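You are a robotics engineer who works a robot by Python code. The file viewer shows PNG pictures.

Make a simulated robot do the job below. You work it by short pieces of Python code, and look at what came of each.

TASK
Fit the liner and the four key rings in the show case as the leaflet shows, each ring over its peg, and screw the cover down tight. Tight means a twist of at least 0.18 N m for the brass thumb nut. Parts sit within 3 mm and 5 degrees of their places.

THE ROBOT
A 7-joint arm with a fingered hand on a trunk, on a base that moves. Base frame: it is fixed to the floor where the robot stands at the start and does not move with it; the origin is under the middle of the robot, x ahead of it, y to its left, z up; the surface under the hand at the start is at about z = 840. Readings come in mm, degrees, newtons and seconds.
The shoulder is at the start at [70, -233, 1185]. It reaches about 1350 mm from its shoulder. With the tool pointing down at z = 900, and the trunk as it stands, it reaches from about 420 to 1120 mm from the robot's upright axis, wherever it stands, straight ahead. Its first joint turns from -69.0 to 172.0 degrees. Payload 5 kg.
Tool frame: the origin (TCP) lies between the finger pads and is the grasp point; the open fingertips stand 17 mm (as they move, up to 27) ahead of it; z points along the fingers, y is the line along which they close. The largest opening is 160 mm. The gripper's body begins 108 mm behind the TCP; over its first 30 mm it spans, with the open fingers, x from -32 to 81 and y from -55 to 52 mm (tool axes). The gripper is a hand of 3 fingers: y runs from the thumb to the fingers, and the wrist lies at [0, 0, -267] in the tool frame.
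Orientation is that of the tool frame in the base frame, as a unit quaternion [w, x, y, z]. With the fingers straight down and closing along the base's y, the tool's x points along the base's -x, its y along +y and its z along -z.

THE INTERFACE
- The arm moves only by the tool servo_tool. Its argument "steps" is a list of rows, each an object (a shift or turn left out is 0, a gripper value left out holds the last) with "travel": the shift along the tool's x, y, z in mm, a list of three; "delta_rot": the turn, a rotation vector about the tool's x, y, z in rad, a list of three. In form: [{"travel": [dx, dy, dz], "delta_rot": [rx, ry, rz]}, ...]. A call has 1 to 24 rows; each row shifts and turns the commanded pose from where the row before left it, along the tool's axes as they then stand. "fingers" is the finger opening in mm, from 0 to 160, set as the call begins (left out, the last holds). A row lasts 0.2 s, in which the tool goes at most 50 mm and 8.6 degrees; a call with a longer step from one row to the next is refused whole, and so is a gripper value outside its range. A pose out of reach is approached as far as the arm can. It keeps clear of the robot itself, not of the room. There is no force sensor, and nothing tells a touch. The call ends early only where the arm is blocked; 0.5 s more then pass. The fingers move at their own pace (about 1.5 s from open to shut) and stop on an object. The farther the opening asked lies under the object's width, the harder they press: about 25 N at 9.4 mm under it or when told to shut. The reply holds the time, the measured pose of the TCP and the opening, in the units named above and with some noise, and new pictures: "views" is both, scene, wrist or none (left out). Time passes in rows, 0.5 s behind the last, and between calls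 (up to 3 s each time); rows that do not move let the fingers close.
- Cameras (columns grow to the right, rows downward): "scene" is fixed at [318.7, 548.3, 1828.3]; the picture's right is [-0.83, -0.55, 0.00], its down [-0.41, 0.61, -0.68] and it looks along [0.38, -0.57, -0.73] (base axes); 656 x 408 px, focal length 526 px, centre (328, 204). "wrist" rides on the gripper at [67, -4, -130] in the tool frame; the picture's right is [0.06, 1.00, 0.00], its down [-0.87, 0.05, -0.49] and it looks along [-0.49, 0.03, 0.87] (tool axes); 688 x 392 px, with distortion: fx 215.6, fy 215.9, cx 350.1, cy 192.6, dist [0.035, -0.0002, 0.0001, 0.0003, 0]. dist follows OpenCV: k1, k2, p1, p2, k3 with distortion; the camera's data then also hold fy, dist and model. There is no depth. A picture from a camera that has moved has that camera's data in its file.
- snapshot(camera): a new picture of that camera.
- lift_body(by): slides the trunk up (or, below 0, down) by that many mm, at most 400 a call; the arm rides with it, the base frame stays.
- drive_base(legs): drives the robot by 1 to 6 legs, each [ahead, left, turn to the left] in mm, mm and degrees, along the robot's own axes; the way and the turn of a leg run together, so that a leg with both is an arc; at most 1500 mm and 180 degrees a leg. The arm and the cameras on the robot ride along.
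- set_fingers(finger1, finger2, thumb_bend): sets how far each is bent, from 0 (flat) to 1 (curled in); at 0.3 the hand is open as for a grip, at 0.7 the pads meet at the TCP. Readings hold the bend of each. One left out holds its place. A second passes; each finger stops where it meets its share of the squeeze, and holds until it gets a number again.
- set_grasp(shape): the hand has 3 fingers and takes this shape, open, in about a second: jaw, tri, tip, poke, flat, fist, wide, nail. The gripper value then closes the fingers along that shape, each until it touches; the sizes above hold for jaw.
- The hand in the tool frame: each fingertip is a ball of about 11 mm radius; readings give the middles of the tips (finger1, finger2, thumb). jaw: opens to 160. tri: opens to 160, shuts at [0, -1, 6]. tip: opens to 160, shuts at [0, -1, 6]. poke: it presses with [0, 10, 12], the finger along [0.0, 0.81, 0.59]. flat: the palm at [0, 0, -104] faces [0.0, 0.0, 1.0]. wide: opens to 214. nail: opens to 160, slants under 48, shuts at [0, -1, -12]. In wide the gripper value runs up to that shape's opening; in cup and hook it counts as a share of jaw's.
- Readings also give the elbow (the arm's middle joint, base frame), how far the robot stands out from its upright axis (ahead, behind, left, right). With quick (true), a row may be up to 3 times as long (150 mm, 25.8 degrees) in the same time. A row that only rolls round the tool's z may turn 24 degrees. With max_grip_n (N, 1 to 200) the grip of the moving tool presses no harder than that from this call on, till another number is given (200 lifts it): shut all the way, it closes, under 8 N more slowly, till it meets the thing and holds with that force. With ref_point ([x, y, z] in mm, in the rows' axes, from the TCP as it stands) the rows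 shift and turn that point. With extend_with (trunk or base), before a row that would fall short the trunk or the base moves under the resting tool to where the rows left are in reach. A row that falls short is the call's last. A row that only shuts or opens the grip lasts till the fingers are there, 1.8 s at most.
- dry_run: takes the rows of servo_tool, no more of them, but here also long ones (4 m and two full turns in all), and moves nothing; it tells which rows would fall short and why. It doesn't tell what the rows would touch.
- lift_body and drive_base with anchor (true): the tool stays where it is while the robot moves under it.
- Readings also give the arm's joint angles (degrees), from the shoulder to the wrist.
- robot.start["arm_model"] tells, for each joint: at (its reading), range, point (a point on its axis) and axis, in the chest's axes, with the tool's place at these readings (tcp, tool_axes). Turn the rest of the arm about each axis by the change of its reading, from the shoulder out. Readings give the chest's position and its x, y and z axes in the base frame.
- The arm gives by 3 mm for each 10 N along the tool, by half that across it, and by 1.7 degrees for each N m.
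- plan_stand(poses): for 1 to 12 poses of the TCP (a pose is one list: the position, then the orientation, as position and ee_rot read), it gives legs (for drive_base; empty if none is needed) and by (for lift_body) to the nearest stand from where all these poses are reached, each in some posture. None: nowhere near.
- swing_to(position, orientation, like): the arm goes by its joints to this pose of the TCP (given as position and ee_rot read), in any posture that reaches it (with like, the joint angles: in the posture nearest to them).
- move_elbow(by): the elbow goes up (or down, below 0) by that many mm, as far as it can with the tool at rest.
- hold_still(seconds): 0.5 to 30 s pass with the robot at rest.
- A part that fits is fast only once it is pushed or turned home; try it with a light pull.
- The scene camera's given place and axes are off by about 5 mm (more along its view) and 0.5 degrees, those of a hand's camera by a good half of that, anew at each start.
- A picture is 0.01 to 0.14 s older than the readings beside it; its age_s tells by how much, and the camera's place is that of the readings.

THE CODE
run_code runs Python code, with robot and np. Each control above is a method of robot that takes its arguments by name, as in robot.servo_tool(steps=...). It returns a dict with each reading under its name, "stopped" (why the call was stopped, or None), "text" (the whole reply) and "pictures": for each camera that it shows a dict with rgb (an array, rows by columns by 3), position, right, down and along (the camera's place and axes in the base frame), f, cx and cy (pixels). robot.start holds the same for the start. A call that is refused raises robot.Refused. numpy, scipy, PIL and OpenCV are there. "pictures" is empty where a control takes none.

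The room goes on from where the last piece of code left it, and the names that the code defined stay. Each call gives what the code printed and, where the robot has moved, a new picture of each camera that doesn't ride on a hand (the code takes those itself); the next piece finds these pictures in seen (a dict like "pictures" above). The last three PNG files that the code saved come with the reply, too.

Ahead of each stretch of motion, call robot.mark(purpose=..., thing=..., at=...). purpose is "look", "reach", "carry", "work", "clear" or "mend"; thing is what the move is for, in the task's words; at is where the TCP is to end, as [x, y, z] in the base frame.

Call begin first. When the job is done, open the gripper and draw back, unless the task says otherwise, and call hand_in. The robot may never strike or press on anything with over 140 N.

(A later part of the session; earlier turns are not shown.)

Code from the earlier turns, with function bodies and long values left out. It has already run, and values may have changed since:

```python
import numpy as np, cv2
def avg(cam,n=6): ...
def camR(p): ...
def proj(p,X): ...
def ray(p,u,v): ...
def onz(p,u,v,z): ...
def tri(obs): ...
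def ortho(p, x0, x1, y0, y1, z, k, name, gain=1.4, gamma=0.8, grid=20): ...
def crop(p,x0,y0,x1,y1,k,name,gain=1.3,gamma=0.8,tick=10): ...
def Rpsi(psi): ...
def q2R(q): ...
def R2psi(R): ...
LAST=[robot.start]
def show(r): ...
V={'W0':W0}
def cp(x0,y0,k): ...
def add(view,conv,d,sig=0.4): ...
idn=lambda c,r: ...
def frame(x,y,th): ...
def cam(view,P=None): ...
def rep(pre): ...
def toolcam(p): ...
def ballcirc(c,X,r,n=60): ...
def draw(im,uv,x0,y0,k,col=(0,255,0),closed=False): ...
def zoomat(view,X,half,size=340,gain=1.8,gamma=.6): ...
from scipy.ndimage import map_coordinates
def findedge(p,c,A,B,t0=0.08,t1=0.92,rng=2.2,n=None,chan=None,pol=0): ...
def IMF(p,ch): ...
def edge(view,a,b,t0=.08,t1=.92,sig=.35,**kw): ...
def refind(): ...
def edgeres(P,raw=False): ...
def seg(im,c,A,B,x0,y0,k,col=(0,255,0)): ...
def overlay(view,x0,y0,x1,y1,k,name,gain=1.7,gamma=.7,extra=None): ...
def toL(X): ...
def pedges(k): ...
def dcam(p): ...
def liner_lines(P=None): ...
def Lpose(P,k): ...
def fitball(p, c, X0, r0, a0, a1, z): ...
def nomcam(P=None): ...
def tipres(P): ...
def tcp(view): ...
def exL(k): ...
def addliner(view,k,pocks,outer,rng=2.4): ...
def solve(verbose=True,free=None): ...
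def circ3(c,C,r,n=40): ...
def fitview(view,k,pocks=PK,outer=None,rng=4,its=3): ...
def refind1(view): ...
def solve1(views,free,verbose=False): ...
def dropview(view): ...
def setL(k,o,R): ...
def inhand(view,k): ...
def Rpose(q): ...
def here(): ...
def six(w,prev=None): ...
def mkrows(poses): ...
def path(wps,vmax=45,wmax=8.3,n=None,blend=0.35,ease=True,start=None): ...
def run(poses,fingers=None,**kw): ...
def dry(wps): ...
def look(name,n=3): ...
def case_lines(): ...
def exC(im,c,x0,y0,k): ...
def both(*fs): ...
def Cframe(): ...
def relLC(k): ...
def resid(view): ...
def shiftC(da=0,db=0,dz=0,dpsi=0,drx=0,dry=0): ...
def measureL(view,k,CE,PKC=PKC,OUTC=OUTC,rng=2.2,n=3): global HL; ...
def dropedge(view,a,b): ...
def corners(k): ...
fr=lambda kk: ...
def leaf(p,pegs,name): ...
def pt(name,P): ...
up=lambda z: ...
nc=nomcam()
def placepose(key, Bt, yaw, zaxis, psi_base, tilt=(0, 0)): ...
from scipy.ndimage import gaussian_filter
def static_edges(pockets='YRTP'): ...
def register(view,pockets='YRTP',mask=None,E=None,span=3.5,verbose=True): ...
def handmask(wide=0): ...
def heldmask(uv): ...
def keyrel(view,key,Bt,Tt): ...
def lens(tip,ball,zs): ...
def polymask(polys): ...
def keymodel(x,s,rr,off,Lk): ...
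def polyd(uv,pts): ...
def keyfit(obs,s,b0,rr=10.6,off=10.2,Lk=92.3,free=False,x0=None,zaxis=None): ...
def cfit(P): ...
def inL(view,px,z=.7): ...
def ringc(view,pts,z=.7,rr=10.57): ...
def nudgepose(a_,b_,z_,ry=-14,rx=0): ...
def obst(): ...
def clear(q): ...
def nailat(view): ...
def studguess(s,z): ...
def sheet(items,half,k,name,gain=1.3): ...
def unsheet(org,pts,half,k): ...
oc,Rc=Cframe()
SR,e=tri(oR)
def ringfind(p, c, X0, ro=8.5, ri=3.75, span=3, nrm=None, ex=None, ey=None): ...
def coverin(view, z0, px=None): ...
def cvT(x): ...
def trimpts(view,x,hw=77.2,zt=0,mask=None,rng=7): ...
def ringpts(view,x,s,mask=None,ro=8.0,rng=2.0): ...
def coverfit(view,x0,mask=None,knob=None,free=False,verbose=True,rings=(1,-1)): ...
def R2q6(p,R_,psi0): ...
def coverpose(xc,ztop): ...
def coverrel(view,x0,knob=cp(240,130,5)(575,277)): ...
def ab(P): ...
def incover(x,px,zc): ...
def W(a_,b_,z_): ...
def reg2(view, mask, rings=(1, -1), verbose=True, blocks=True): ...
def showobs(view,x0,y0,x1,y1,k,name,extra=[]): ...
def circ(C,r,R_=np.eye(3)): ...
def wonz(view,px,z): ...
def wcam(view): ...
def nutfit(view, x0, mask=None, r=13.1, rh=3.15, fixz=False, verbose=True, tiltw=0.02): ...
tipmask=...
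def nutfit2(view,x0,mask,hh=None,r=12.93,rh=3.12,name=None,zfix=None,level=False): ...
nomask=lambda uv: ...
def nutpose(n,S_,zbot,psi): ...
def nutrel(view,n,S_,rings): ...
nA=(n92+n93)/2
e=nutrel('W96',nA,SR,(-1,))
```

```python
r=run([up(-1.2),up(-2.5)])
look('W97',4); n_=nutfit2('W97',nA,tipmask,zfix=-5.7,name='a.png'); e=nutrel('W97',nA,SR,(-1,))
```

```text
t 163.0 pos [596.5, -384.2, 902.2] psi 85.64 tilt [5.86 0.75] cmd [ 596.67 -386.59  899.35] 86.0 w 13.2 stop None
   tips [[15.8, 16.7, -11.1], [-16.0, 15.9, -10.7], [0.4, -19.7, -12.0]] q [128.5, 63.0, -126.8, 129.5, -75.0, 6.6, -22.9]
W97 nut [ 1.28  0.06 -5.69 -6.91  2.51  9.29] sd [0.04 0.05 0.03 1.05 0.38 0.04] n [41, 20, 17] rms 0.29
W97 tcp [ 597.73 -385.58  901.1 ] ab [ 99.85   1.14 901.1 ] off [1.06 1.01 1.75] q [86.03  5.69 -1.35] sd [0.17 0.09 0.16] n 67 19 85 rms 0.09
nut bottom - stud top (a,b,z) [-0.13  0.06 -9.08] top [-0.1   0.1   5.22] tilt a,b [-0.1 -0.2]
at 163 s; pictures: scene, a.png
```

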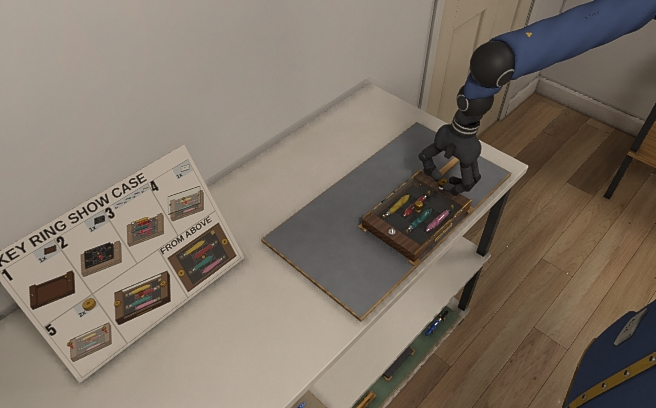

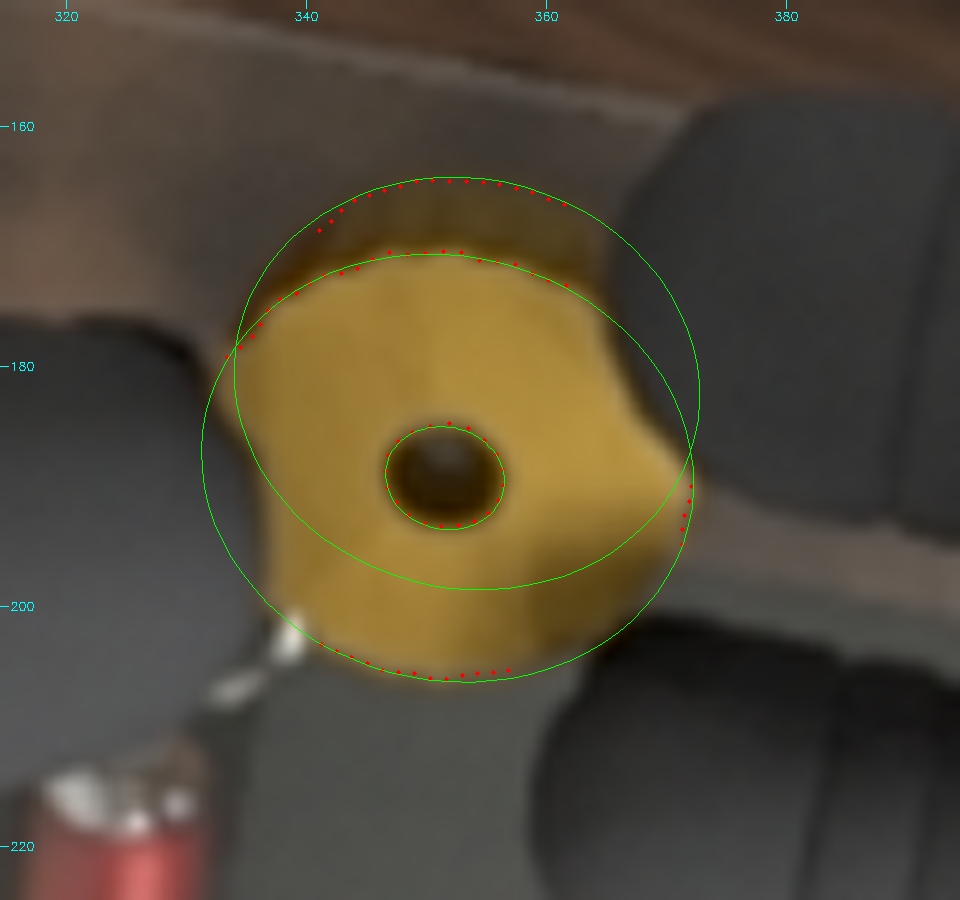

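```python
n97=nutfit2('W97',np.r_[onz(nc,351.6,189.2,-3.7),-6,2],tipmask)
p_,R_=V['W97']['pose']
o_=p_+R_@nc['position']; d=R_@ray(nc,351.6,189.2); t=((SR-o_)[:2]@d[:2])/(d[:2]@d[:2]); print('nut top on stud axis',o_+t*d,SR)
print(LAST[-1]['text'])
V['S11']=avg('scene',8); crop(V['S11'],410,150,480,205,12,'a.png',gain=1.5)
```

```text
W97 nut [ 0.4   0.13 -3.82 -6.2   1.47  9.32] sd [0.13 0.04 0.26 0.75 0.31 0.02] n [44, 20, 17] rms 0.22
nut top on stud axis [ 597.17 -386.11  905.  ] [ 596.51 -386.    901.49]
t: 163.0
position: [596.5, -384.2, 902.2]
ee_rot: [0.042, -0.679, 0.732, -0.03]
width: 13.2
shape: nail
bend: [0.72, 0.72, 0.57]
fingertips: [[15.8, 16.7, -11.1], [-16.0, 15.9, -10.7], [0.4, -19.7, -12.0]]
joint angles: [128.5, 63.0, -126.8, 129.5, -75.0, 6.6, -22.9]
elbow: [303.8, -721.1, 1340.0]
joints allow a turn about the tool's z of: [190.0, -150.0]
trunk travel left (down, up): [-575.0, 365.0]
robot x, y, heading: [-0.4, 4.0, -0.2]
stands out: [678.0, 280.0, 280.0, 821.0]
chest position: [3.8, -7.2, 1181.0]
chest axes: [[1.0, -0.0001, -0.0033], [0.0001, 1.0, 0.0054], [0.0033, -0.0054, 1.0]]
at 163 s; pictures: a.png
```

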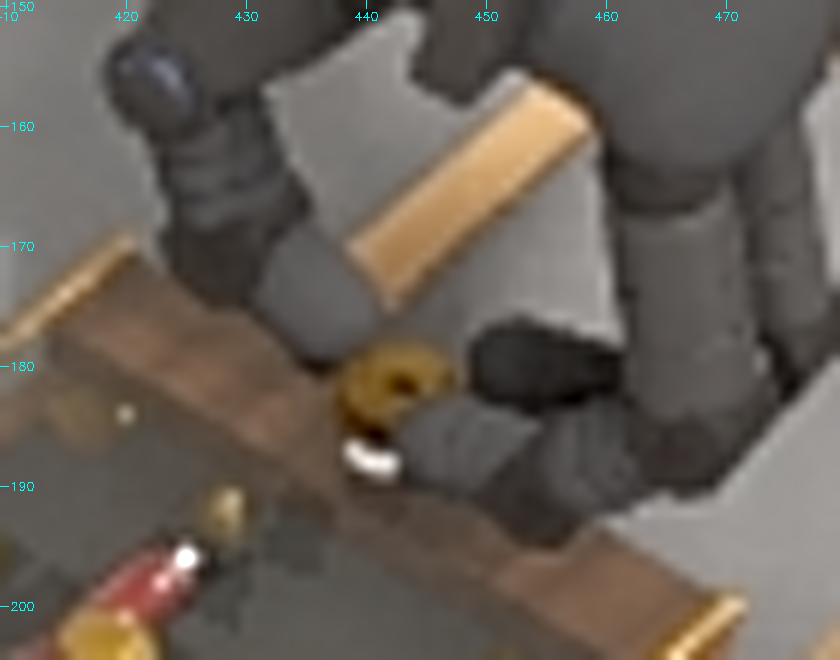

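```python
Y0=1.3
def ringpose(S_,psi,z,off):
    q=np.r_[0,0,0,psi,0,0]; q[:3]=np.r_[S_[:2],z]-Rpose(q)@[0,Y0,0]-off; return q
def rolls(S_,psi0,psi1,z0,z1,off,step=23.,ease=True):
    n=int(np.ceil(abs(psi1-psi0)/step))+(1 if ease else 0); w=np.ones(n)
    if ease and n>2: w[0]=w[-1]=.5
    s=np.cumsum(w)/w.sum(); return [ringpose(S_,psi0+(psi1-psi0)*t,z0+(z1-z0)*t,off) for t in s]
OFR=np.r_[0.8,0.8,2.0]
robot.mark(purpose='work',thing='brass thumb nut',at=[float(SR[0]),float(SR[1]),891.5])
r=run([here()],fingers=33,max_grip_n=25)
h=here(); q0=ringpose(SR,92,892.0,OFR)
ps=[(h+q0)/2,q0]+rolls(SR,92,228,892.0,891.8,OFR)
try: r=run(ps)
except robot.Refused as ex: print('refused',ex)
look('W98',4); crop(V['W98'],0,0,688,392,2,'b.png',tick=20)
```

```text
t 164.4 pos [596.0, -383.4, 900.2] psi 85.64 tilt [5.86 0.75] cmd [ 596.67 -386.59  899.35] 86.0 w 29.0 stop None
   tips [[15.0, 26.9, -10.9], [-15.7, 26.1, -10.7], [0.1, -28.6, -13.5]] q [128.5, 63.0, -126.8, 129.5, -75.0, 6.6, -22.9]
t 166.9 pos [594.8, -384.0, 892.9] psi -131.99 tilt [-0.31 -0.14] cmd [ 594.75 -385.93  889.8 ] 228.0 w 29.0 stop None
   tips [[15.0, 26.9, -10.9], [-15.7, 26.1, -10.7], [0.1, -28.6, -13.5]] q [130.0, 58.5, -132.1, 126.3, -73.4, 11.9, -166.0]
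at 167 s; pictures: scene, b.png
```

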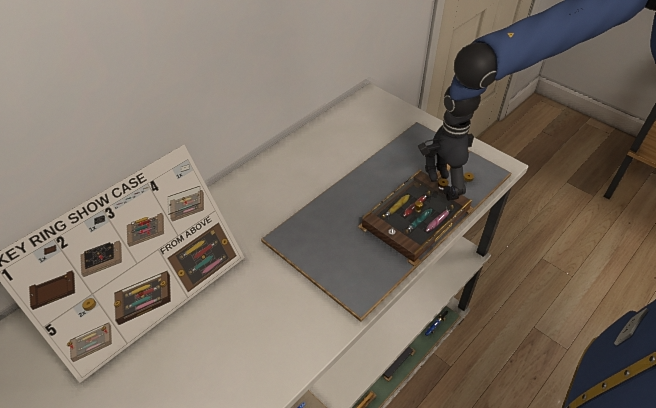

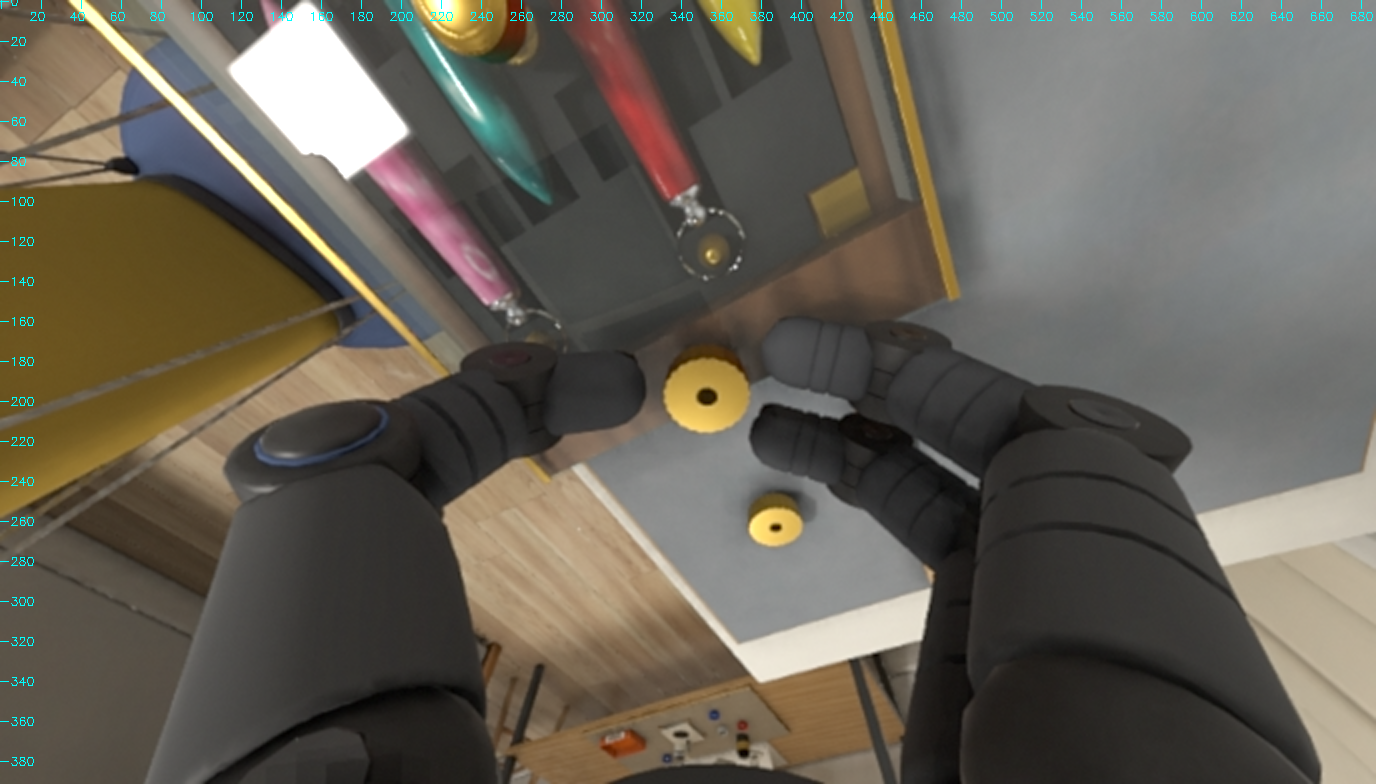

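```python
mO=polymask([[(66,392),(108,228),(135,198),(200,192),(226,168),(326,172),(328,215),(275,232),(225,258),(252,392)],[(372,153),(478,158),(600,212),(688,392),(450,392),(455,285),(410,248),(370,235)],[(328,168),(378,168),(378,220),(328,220)]])
p_,R_=reg2('W98',mO,rings=()); showobs('W98',30,0,500,260,2,'b.png')
def nuttop(view,S_,name=None,mask=nomask,px=None):
    p_,R_=V[view]['pose']; x0=np.r_[R_.T@(np.r_[S_[:2],904.]-p_),0,0]
    if px is not None: x0[:3]=onz(nc,*px,x0[2])
    x=nutfit2(view,x0,mask,name=name); top=p_+R_@x[:3]
    o_=p_+R_@nc['position']; d=top-o_; t=((S_-o_)[:2]@d[:2])/(d[:2]@d[:2]); print('nut top by size',(Rc.T@(top-np.r_[S_[:2],0])).round(2),'on axis z %.2f'%(o_+t*d)[2]); return x
n98=nuttop('W98',SR,'a.png',px=(353,197.5))
crop(V['W98'],365,235,415,285,14,'c.png',gain=1.1)
```

```text
W98 tcp [ 596.15 -385.39  892.44] ab [ 99.93  -0.45 892.44] off [1.4  0.54 2.64] q [228.24   0.07  -0.07] sd [0.11 0.13 0.15] n 39 0 14 rms 0.08
W98 nut [ -0.72   1.   -12.75  -0.03   0.08   9.32] sd [0.07 0.02 0.13 0.26 0.2  0.02] n [90, 20, 23] rms 0.17
nut top by size [  0.6    0.02 905.19] on axis z 906.06
at 167 s; pictures: b.png, a.png, c.png
```

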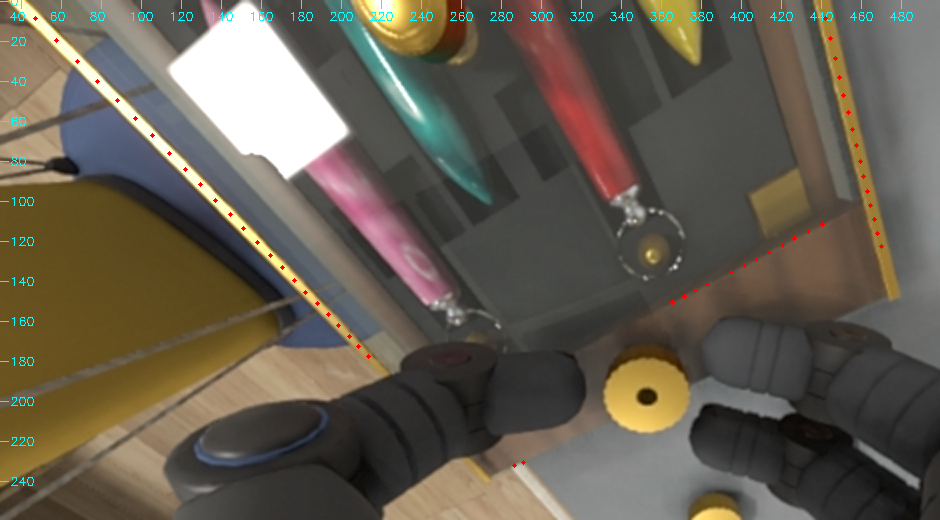

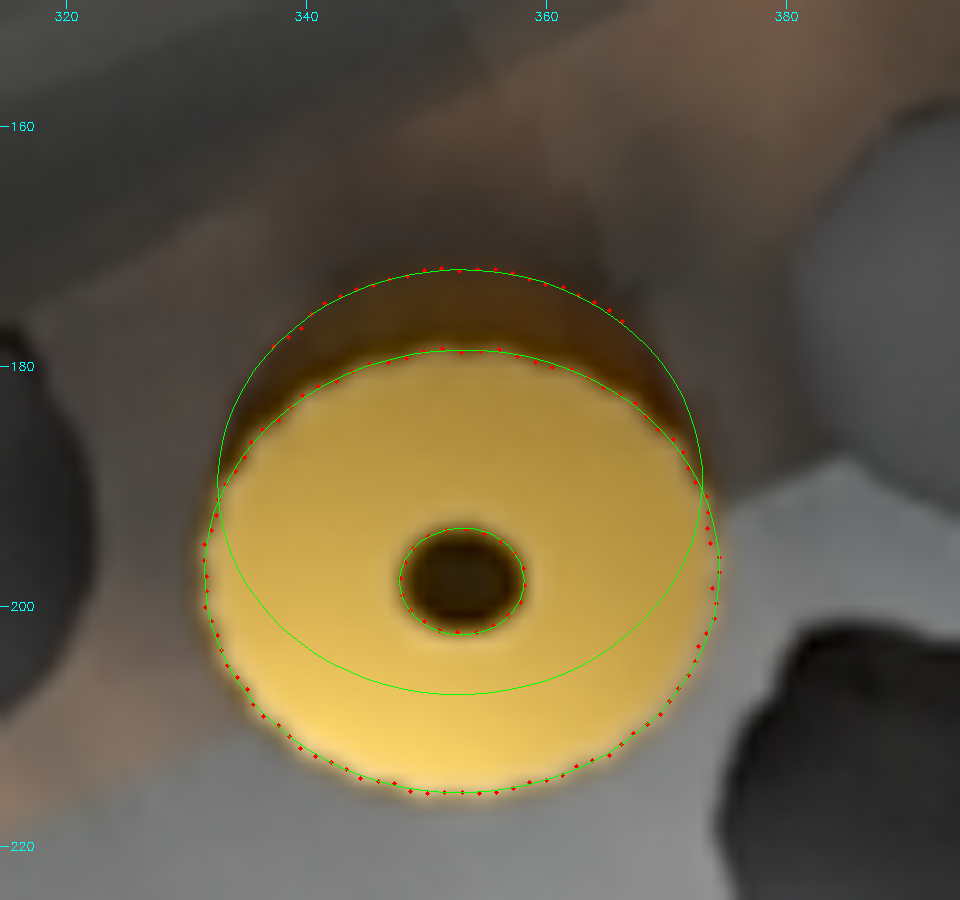

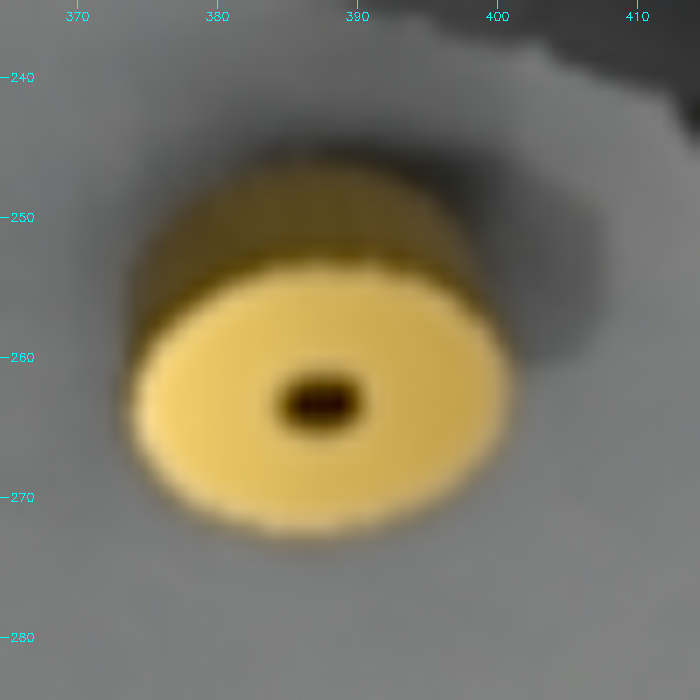

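```python
r=run([up(-1.8)])
r=run([here()],fingers=0,max_grip_n=20)
look('W99',4); crop(V['W99'],290,150,430,250,7,'a.png')
mG=polymask([[(75,392),(125,228),(150,198),(212,192),(238,168),(335,168),(345,164),(366,164),(364,153),(468,156),(585,205),(688,392),(445,392),(450,285),(405,248),(360,238),(358,220),(335,220),(280,232),(235,258),(252,392)]])
p_,R_=reg2('W99',mG,rings=())
```

```text
t 167.4 pos [593.3, -382.0, 891.4] psi -132.10 tilt [-0.31 -0.14] cmd [ 594.75 -385.93  888.  ] 228.0 w 29.0 stop None
   tips [[15.0, 26.9, -10.9], [-15.7, 26.1, -10.7], [0.1, -28.6, -13.5]] q [129.9, 58.5, -132.1, 126.3, -73.3, 11.7, -165.8]
t 168.5 pos [593.9, -384.5, 890.1] psi -132.10 tilt [-0.26  0.01] cmd [ 594.75 -385.93  888.  ] 228.0 w 16.7 stop None
   tips [[14.6, 17.4, -12.7], [-15.0, 16.8, -13.5], [-0.4, -21.3, -14.3]] q [129.8, 58.6, -132.1, 126.3, -73.3, 11.6, -165.9]
W99 tcp [ 595.58 -386.29  889.56] ab [100.92  -0.85 889.56] off [ 0.83 -0.36  1.56] q [228.07   0.24  -0.15] sd [0.1  0.13 0.15] n 40 0 10 rms 0.08
at 169 s; pictures: scene, a.png
```

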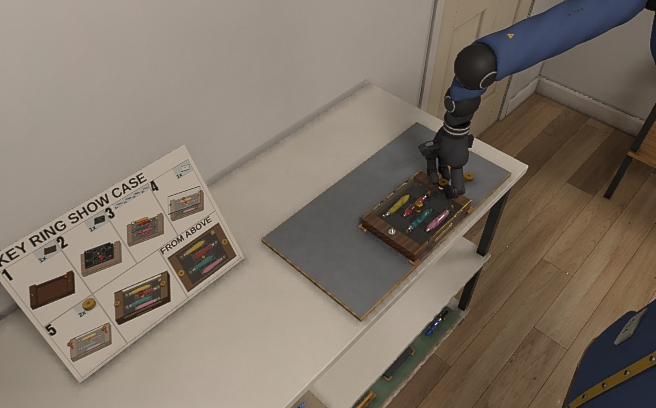

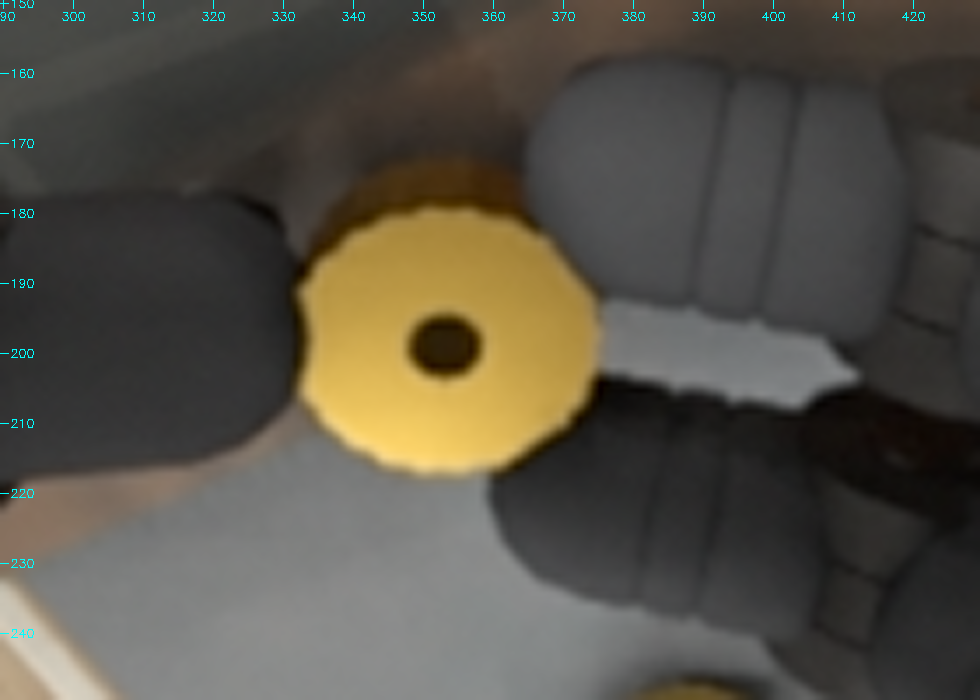

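```python
def knurl(view,C,N=None,arcs=((-52,8),(165,235))):
    im=V[view]['rgb'].astype(float); g=im[...,0]+im[...,1]-im[...,2]; A=[];S=[]
    for a0,a1 in arcs:
        a=np.radians(np.arange(a0,a1,.5)); s=0
        for rad in (12.6,12.95,13.3):
            Q=proj(nc,C+np.c_[rad*np.cos(a),rad*np.sin(a),0*a]); s=s+map_coordinates(g,[Q[:,1],Q[:,0]],order=3)
        s=s-gaussian_filter(s,14,mode='nearest'); A.append(a); S.append(s*np.hanning(len(s))**.5)
    if N is None: return {n:round(abs(sum((s*np.exp(-1j*n*a)).mean() for a,s in zip(A,S))),1) for n in range(18,38)}
    z=[(s*np.exp(-1j*N*a)).mean() for a,s in zip(A,S)]; return [(round(np.degrees(-np.angle(v))/N,2),round(abs(v),1)) for v in z]
print(knurl('W98',n98[:3],arcs=((0,360),)))
tipG=polymask([[(280,174),(328,174),(335,188),(335,204),(325,220),(280,222)],[(362,155),(430,155),(430,200),(375,195),(362,180)],[(373,202),(430,202),(430,245),(357,240),(357,215)]])
n99=nuttop('W99',SR,mask=tipG,px=(353.1,199))
r=run(rolls(SR,228,86,890,889.8,OFR,step=16))
look('W100',4); crop(V['W100'],290,150,430,250,7,'a.png')
p_,R_=reg2('W100',mG,rings=(-1,)); n100=nuttop('W100',SR,mask=tipG,px=(353.1,198.5))
```

```text
{18: np.float64(0.1), 19: np.float64(0.3), 20: np.float64(0.7), 21: np.float64(1.0), 22: np.float64(1.0), 23: np.float64(3.7), 24: np.float64(9.1), 25: np.float64(3.6), 26: np.float64(1.0), 27: np.float64(0.7), 28: np.float64(0.8), 29: np.float64(0.5), 30: np.float64(0.6), 31: np.float64(0.6), 32: np.float64(0.6), 33: np.float64(0.7), 34: np.float64(0.7), 35: np.float64(0.6), 36: np.float64(0.1), 37: np.float64(0.3)}
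W99 nut [  0.54   0.91 -16.07  -0.45   0.68   9.32] sd [0.08 0.02 0.15 0.36 0.18 0.01] n [41, 20, 18] rms 0.14
nut top by size [  0.48   0.27 905.63] on axis z 906.13
t 171.0 pos [597.5, -385.4, 890.5] psi 85.95 tilt [-0.32  0.01] cmd [ 597.01 -386.89  887.8 ] 86.0 w 13.8 stop None
   tips [[14.3, 16.7, -12.3], [-14.5, 15.9, -11.6], [0.2, -19.8, -14.3]] q [126.4, 59.8, -127.5, 125.7, -76.0, 11.1, -24.5]
W100 tcp [ 597.83 -385.78  888.65] ab [100.03   1.27 888.65] off [0.82 1.11 0.85] q [86.13 -0.21 -0.22] sd [0.31 0.26 0.4 ] n 37 18 83 rms 0.08
W100 nut [  0.44   1.31 -16.06   0.08   0.19   9.32] sd [0.08 0.02 0.15 0.4  0.21 0.01] n [41, 20, 18] rms 0.15
nut top by size [  0.19   0.07 904.71] on axis z 904.38
at 171 s; pictures: scene, a.png
```

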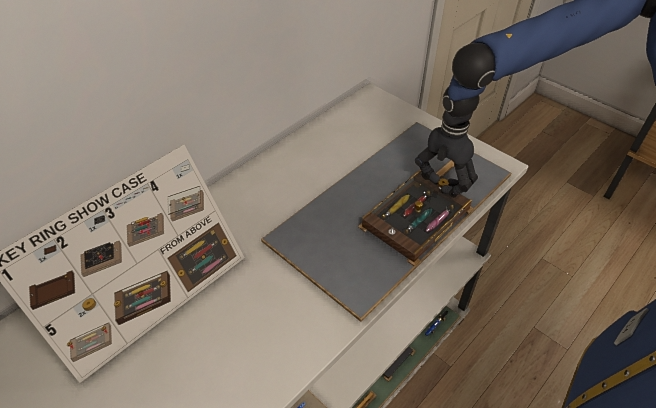

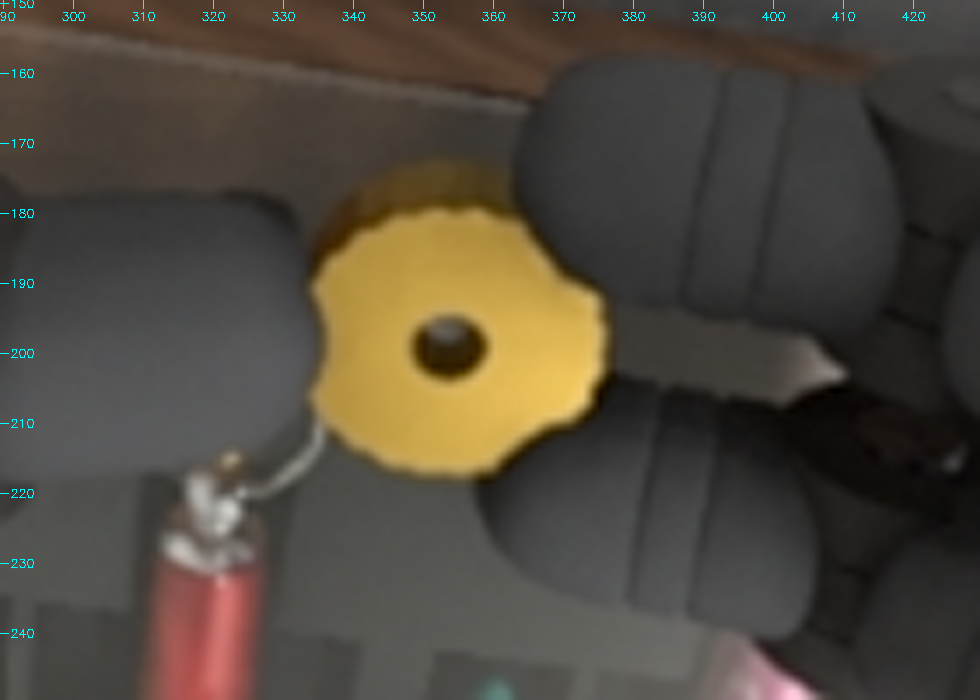

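```python
for v_,n_ in(('W98',n98),('W99',n99),('W100',n100)): print(v_,knurl(v_,n_[:3],24,arcs=((-55,5),(165,232))))
```

```text
W98 [(np.float64(5.12), np.float64(8.7)), (np.float64(5.03), np.float64(11.2))]
W99 [(np.float64(5.66), np.float64(9.6)), (np.float64(4.93), np.float64(11.0))]
W100 [(np.float64(6.53), np.float64(9.2)), (np.float64(5.94), np.float64(8.7))]
at 171 s; pictures: none, as the robot has not moved
```

```python
r=run(rolls(SR,86,-106,889.8,889.8,OFR,step=16))
look('W101',4); crop(V['W101'],290,150,430,250,7,'a.png')
p_,R_=reg2('W101',mG,rings=()); n101=nuttop('W101',SR,mask=tipG,px=(353.5,198.5)); print(knurl('W101',n101[:3],24,arcs=((-55,5),(165,232))))
```

```text
t 174.0 pos [592.8, -384.2, 889.0] psi -106.42 tilt [-0.14  0.18] cmd [ 594.46 -386.44  887.8 ] -106.0 w 13.7 stop None
   tips [[14.3, 16.7, -12.3], [-14.5, 15.9, -11.6], [0.2, -19.8, -14.3]] q [122.5, 61.6, -121.8, 126.2, -79.2, 10.2, 167.7]
W101 tcp [ 595.67 -385.89  888.69] ab [100.51  -0.83 888.69] off [1.21 0.55 0.89] q [-105.76    0.1     0.25] sd [0.16 0.13 0.11] n 38 0 7 rms 0.12
W101 nut [ -0.08   1.41 -15.9    0.18  -0.05   9.32] sd [0.11 0.03 0.21 0.51 0.27 0.02] n [30, 20, 18] rms 0.17
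nut top by size [  0.34   0.57 904.59] on axis z 905.14
[(np.float64(6.45), np.float64(4.7)), (np.float64(6.43), np.float64(2.8))]
at 174 s; pictures: scene, a.png
```

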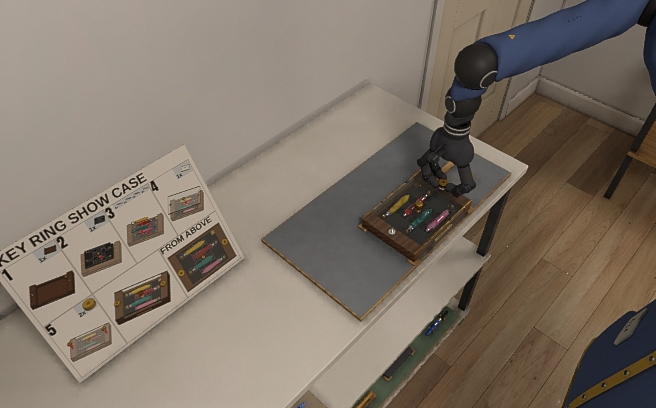

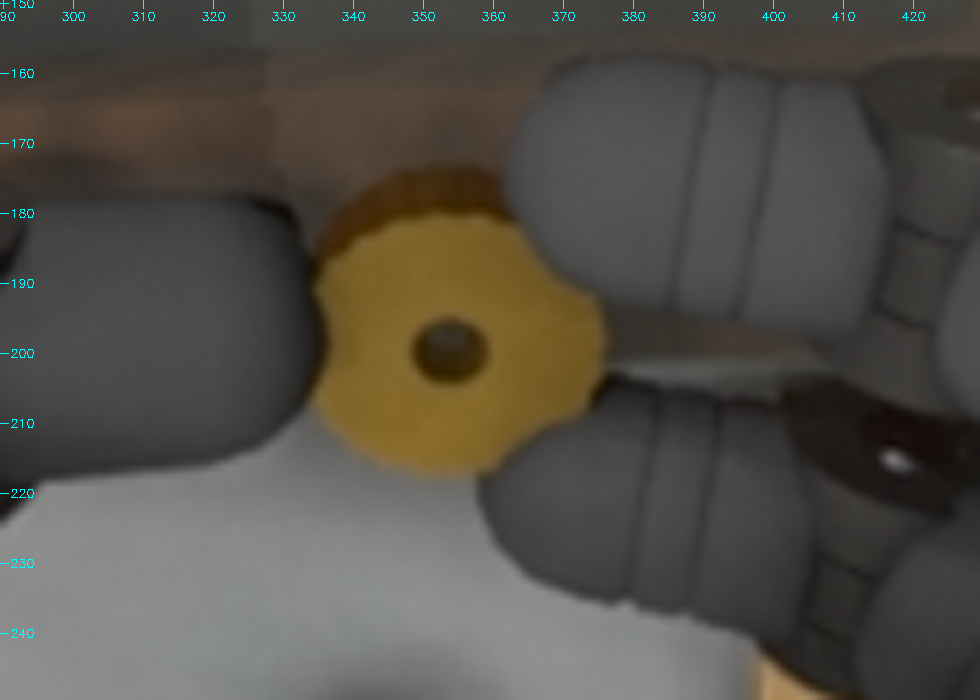

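```python
WN=[102]
def nextW(): WN[0]+=1; return 'W%d'%(WN[0]-1)
ARC=((-55,5),(165,232))
def regrip(S_,psi1,z,off,grip=20):
    h=here()
    r=run([h]+rolls(S_,h[3],psi1,z,z,off,step=23.5),fingers=29,max_grip_n=25)
    r=run([here()],fingers=0,max_grip_n=grip)
    v_=nextW(); look(v_,4); reg2(v_,mG,rings=()); n_=nuttop(v_,S_,mask=tipG,px=(353.3,198.5)); print('knurl',knurl(v_,n_[:3],24,arcs=ARC)); return v_
def turn(S_,psi1,z,off,step=20,rings=(),**kw):
    h=here(); r=run(rolls(S_,h[3],psi1,z,z,off,step=step),**kw)
    v_=nextW(); look(v_,4); reg2(v_,mG,rings=rings); n_=nuttop(v_,S_,mask=tipG,px=(353.5,198.3)); print('knurl',knurl(v_,n_[:3],24,arcs=ARC)); return v_
va=regrip(SR,230,890.2,OFR); crop(V[va],290,150,430,250,7,'a.png')
vb=turn(SR,-106,890.0,OFR); crop(V[vb],290,150,430,250,7,'b.png')
```

```text
t 178.9 pos [594.9, -383.6, 888.7] psi -129.95 tilt [-0.3   0.11] cmd [ 594.72 -385.96  888.2 ] 230.0 w 29.5 stop None
   tips [[14.7, 24.9, -10.8], [-15.2, 25.4, -11.3], [-0.6, -27.2, -12.8]] q [129.9, 58.4, -132.3, 126.2, -73.0, 11.7, -168.0]
t 180.0 pos [594.8, -383.7, 888.3] psi -130.31 tilt [-0.2   0.16] cmd [ 594.72 -385.96  888.2 ] 230.0 w 16.0 stop None
   tips [[14.6, 16.1, -11.9], [-15.6, 16.5, -12.1], [0.0, -20.8, -14.0]] q [129.9, 58.4, -132.3, 126.2, -73.0, 11.8, -167.7]
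W102 tcp [ 596.6  -385.24  889.47] ab [ 99.7   -0.03 889.47] off [1.88 0.73 1.27] q [229.97   0.37  -0.11] sd [0.1  0.14 0.15] n 39 0 9 rms 0.08
W102 nut [ -0.69   0.79 -15.58  -0.49   0.75   9.32] sd [0.12 0.03 0.21 0.49 0.26 0.02] n [43, 20, 18] rms 0.18
nut top by size [  0.25   0.4  905.05] on axis z 905.14
knurl [(np.float64(-1.97), np.float64(9.4)), (np.float64(-2.56), np.float64(11.6))]
t 184.1 pos [594.0, -384.9, 889.2] psi -106.10 tilt [ 0.23 -0.11] cmd [ 594.46 -386.44  888.  ] -106.0 w 12.7 stop None
   tips [[15.5, 13.3, -12.5], [-15.2, 16.0, -11.5], [-0.1, -20.0, -13.0]] q [122.4, 61.4, -121.9, 126.3, -79.1, 9.7, 167.8]
W103 tcp [ 596.05 -386.89  889.12] ab [101.43  -0.28 889.12] off [ 1.59 -0.45  1.12] q [-105.8    -0.22    0.  ] sd [0.3  1.5  0.11] n 38 0 0 rms 0.07
W103 nut [ -0.87   0.98 -14.25  -0.02   0.65   9.32] sd [0.11 0.03 0.2  0.49 0.25 0.02] n [31, 20, 17] rms 0.17
nut top by size [  1.92   0.53 903.37] on axis z 906.51
knurl [(np.float64(-1.56), np.float64(5.4)), (np.float64(-0.58), np.float64(0.8))]
at 184 s; pictures: scene, a.png, b.png
```

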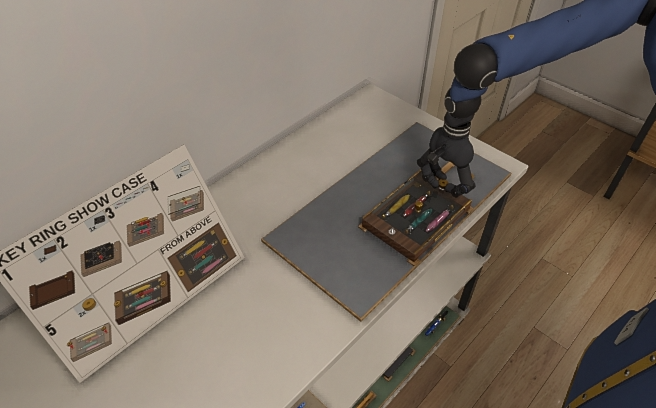

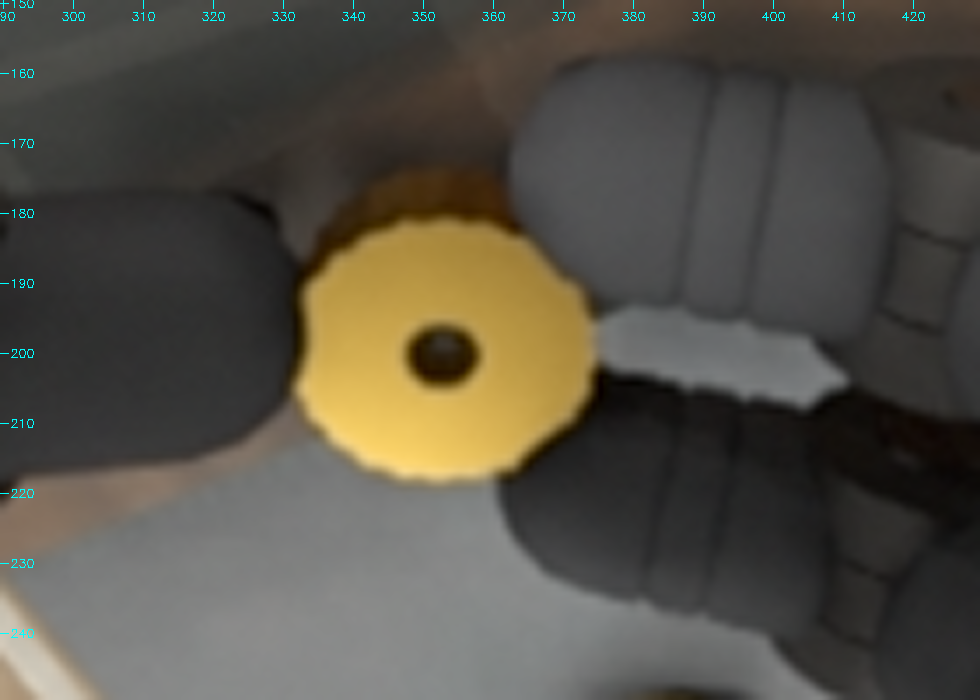

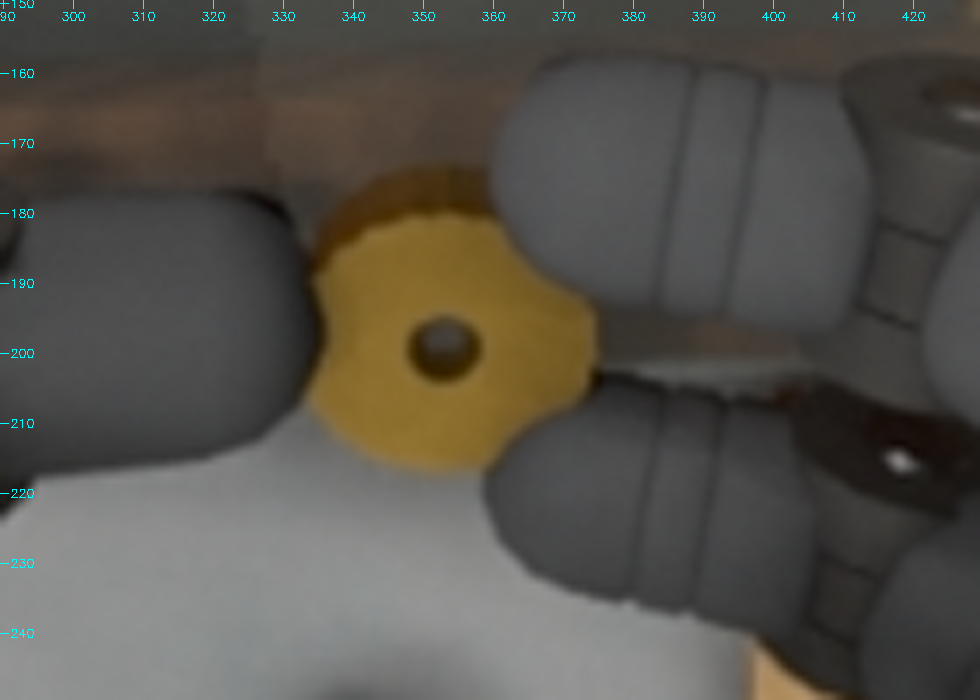

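```python
va=regrip(SR,230,890.2,OFR); crop(V[va],290,150,430,250,7,'a.png')
vb=turn(SR,86,890.0,OFR,rings=(-1,)); crop(V[vb],290,150,430,250,7,'b.png')
```

```text
t 189.1 pos [594.0, -384.4, 889.0] psi -129.69 tilt [0.06 0.15] cmd [ 594.72 -385.96  888.2 ] 230.0 w 29.2 stop None
   tips [[15.0, 24.7, -11.8], [-15.0, 25.1, -11.8], [0.0, -27.1, -13.2]] q [129.6, 58.8, -131.8, 126.5, -73.3, 11.3, -168.1]
t 190.2 pos [594.1, -384.3, 888.6] psi -130.05 tilt [-0.05  0.1 ] cmd [ 594.72 -385.96  888.2 ] 230.0 w 16.1 stop None
   tips [[15.0, 16.2, -12.5], [-15.3, 17.3, -11.6], [0.4, -19.7, -13.8]] q [129.5, 58.8, -131.8, 126.5, -73.3, 11.3, -167.8]
W104 tcp [ 595.86 -385.03  889.4 ] ab [ 99.63  -0.79 889.4 ] off [1.15 0.93 1.2 ] q [230.24   0.08   0.07] sd [0.1  0.14 0.14] n 39 0 9 rms 0.08
W104 nut [ -0.45   1.51 -14.48  -0.06   0.38   9.32] sd [0.1  0.03 0.19 0.46 0.26 0.02] n [42, 20, 18] rms 0.17
nut top by size [  0.33   0.29 903.88] on axis z 904.18
knurl [(np.float64(4.75), np.float64(7.8)), (np.float64(4.31), np.float64(10.0))]
t 192.4 pos [596.5, -385.5, 890.1] psi 85.63 tilt [-0.24  0.09] cmd [ 597.01 -386.89  888.  ] 86.0 w 12.5 stop None
   tips [[14.6, 14.7, -12.4], [-15.3, 16.3, -11.1], [0.1, -19.4, -13.6]] q [126.2, 59.9, -127.0, 125.8, -76.3, 11.0, -24.2]
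W105 tcp [ 597.6  -386.04  888.77] ab [100.32   1.1  888.77] off [0.59 0.85 0.77] q [85.96 -0.12 -0.29] sd [0.33 0.27 0.42] n 37 18 84 rms 0.12
W105 nut [ -0.02   1.25 -13.75   0.1   -0.04   9.32] sd [0.14 0.04 0.26 0.66 0.34 0.02] n [41, 20, 18] rms 0.23
nut top by size [  0.02  -0.13 902.52] on axis z 902.53
knurl [(np.float64(6.73), np.float64(8.9)), (np.float64(6.13), np.float64(9.6))]
at 192 s; pictures: scene, a.png, b.png
```

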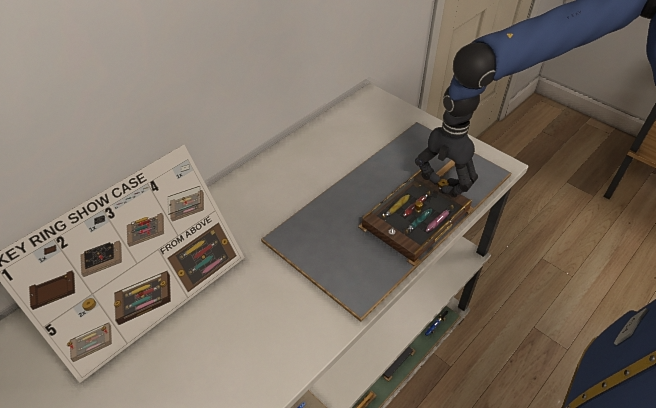

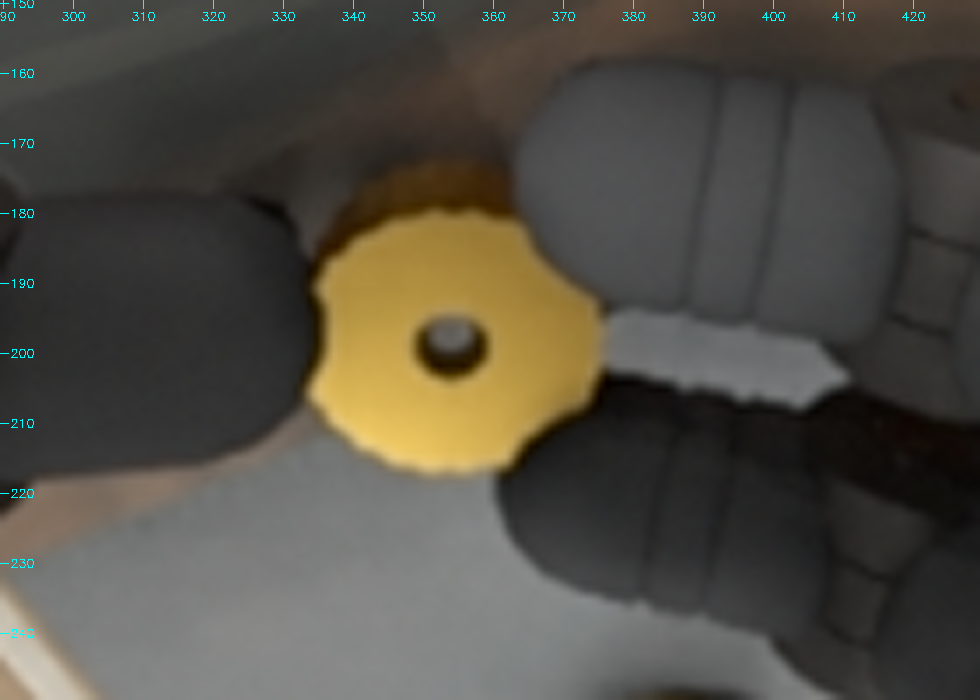

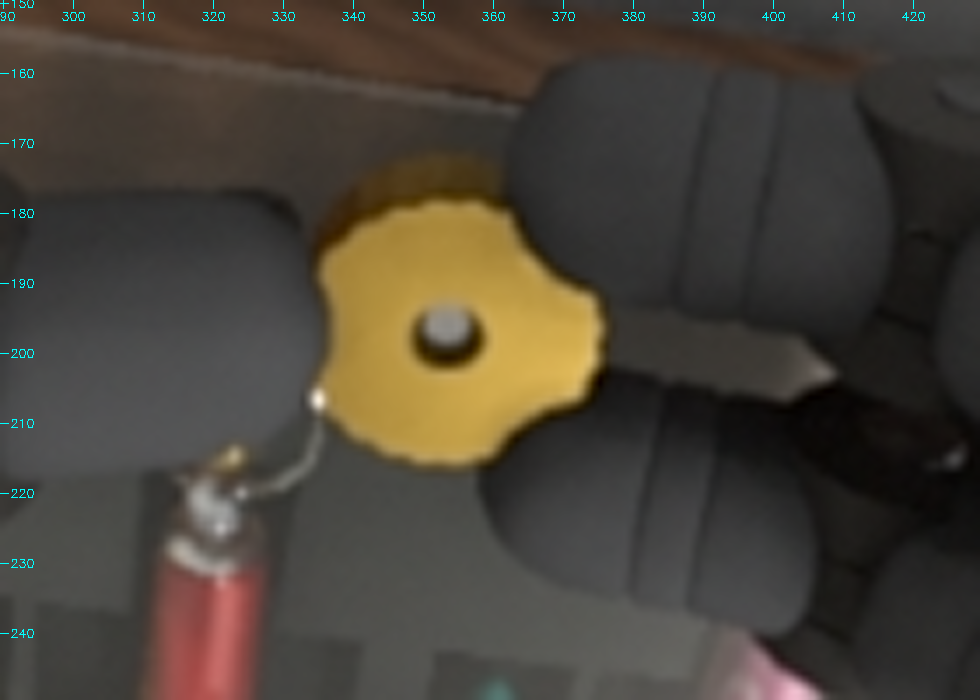

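```python
vb=turn(SR,-10,890.0,OFR,step=16,rings=(-1,)); crop(V[vb],290,150,430,250,7,'b.png')
```

```text
t 194.1 pos [594.9, -385.6, 889.7] psi -10.21 tilt [0.01 0.11] cmd [ 595.49 -388.08  888.  ] -10.0 w 12.4 stop None
   tips [[14.6, 14.7, -12.4], [-15.3, 16.3, -11.1], [0.1, -19.4, -13.6]] q [123.9, 61.2, -124.0, 126.1, -78.0, 10.3, 71.5]
W106 tcp [ 597.08 -386.83  889.71] ab [101.2    0.71 889.71] off [1.59 1.24 1.71] q [-9.61 -0.02  0.16] sd [0.04 0.05 0.12] n 53 22 62 rms 0.15
W106 nut [ -1.01   1.01 -13.    -0.3   -0.43   9.32] sd [0.13 0.04 0.24 0.59 0.31 0.02] n [41, 20, 18] rms 0.21
nut top by size [ -0.28   1.74 902.71] on axis z 905.64
knurl [(np.float64(6.07), np.float64(4.7)), (np.float64(7.05), np.float64(4.0))]
at 194 s; pictures: scene, b.png
```

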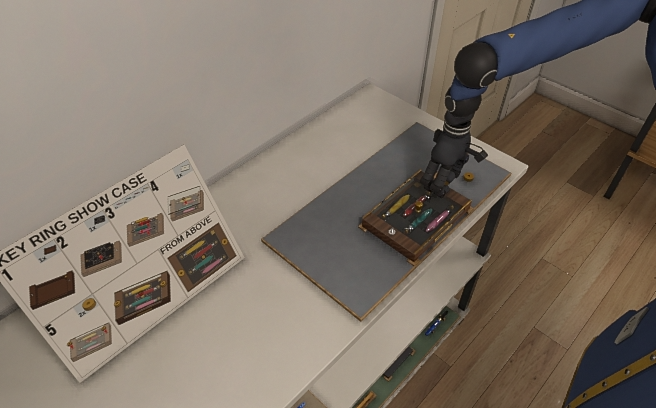

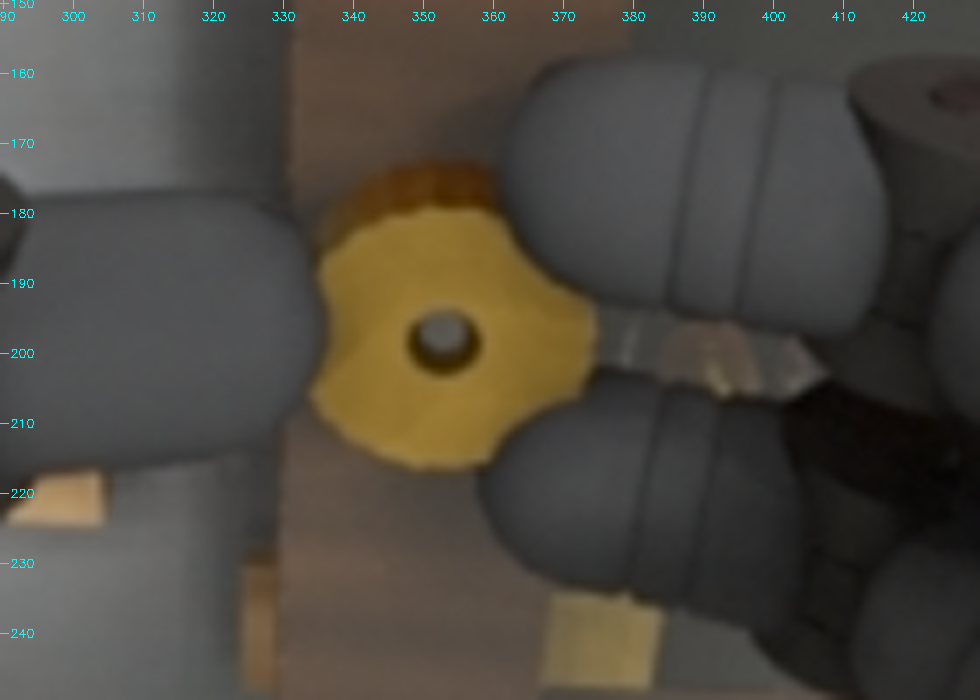

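```python
vb=turn(SR,-106,890.0,OFR,step=16); crop(V[vb],290,150,430,250,7,'b.png')
```

```text
t 195.8 pos [594.1, -384.1, 889.1] psi -106.17 tilt [-0.02 -0.16] cmd [ 594.46 -386.44  888.  ] -106.0 w 12.2 stop None
   tips [[14.6, 14.7, -12.4], [-15.3, 16.3, -11.1], [0.1, -19.4, -13.6]] q [121.6, 61.5, -121.0, 126.3, -79.6, 9.6, 167.8]
W107 tcp [ 595.9  -385.65  889.48] ab [100.23  -0.65 889.48] off [1.44 0.79 1.48] q [-105.78   -0.07   -0.03] sd [0.16 0.13 0.11] n 38 0 7 rms 0.11
W107 nut [ -0.83   1.34 -12.4    0.73   0.06   9.31] sd [0.16 0.04 0.32 0.73 0.44 0.03] n [32, 20, 18] rms 0.25
nut top by size [  0.72   0.58 901.88] on axis z 903.07
knurl [(np.float64(6.48), np.float64(5.3)), (np.float64(4.88), np.float64(2.2))]
at 196 s; pictures: scene, b.png
```

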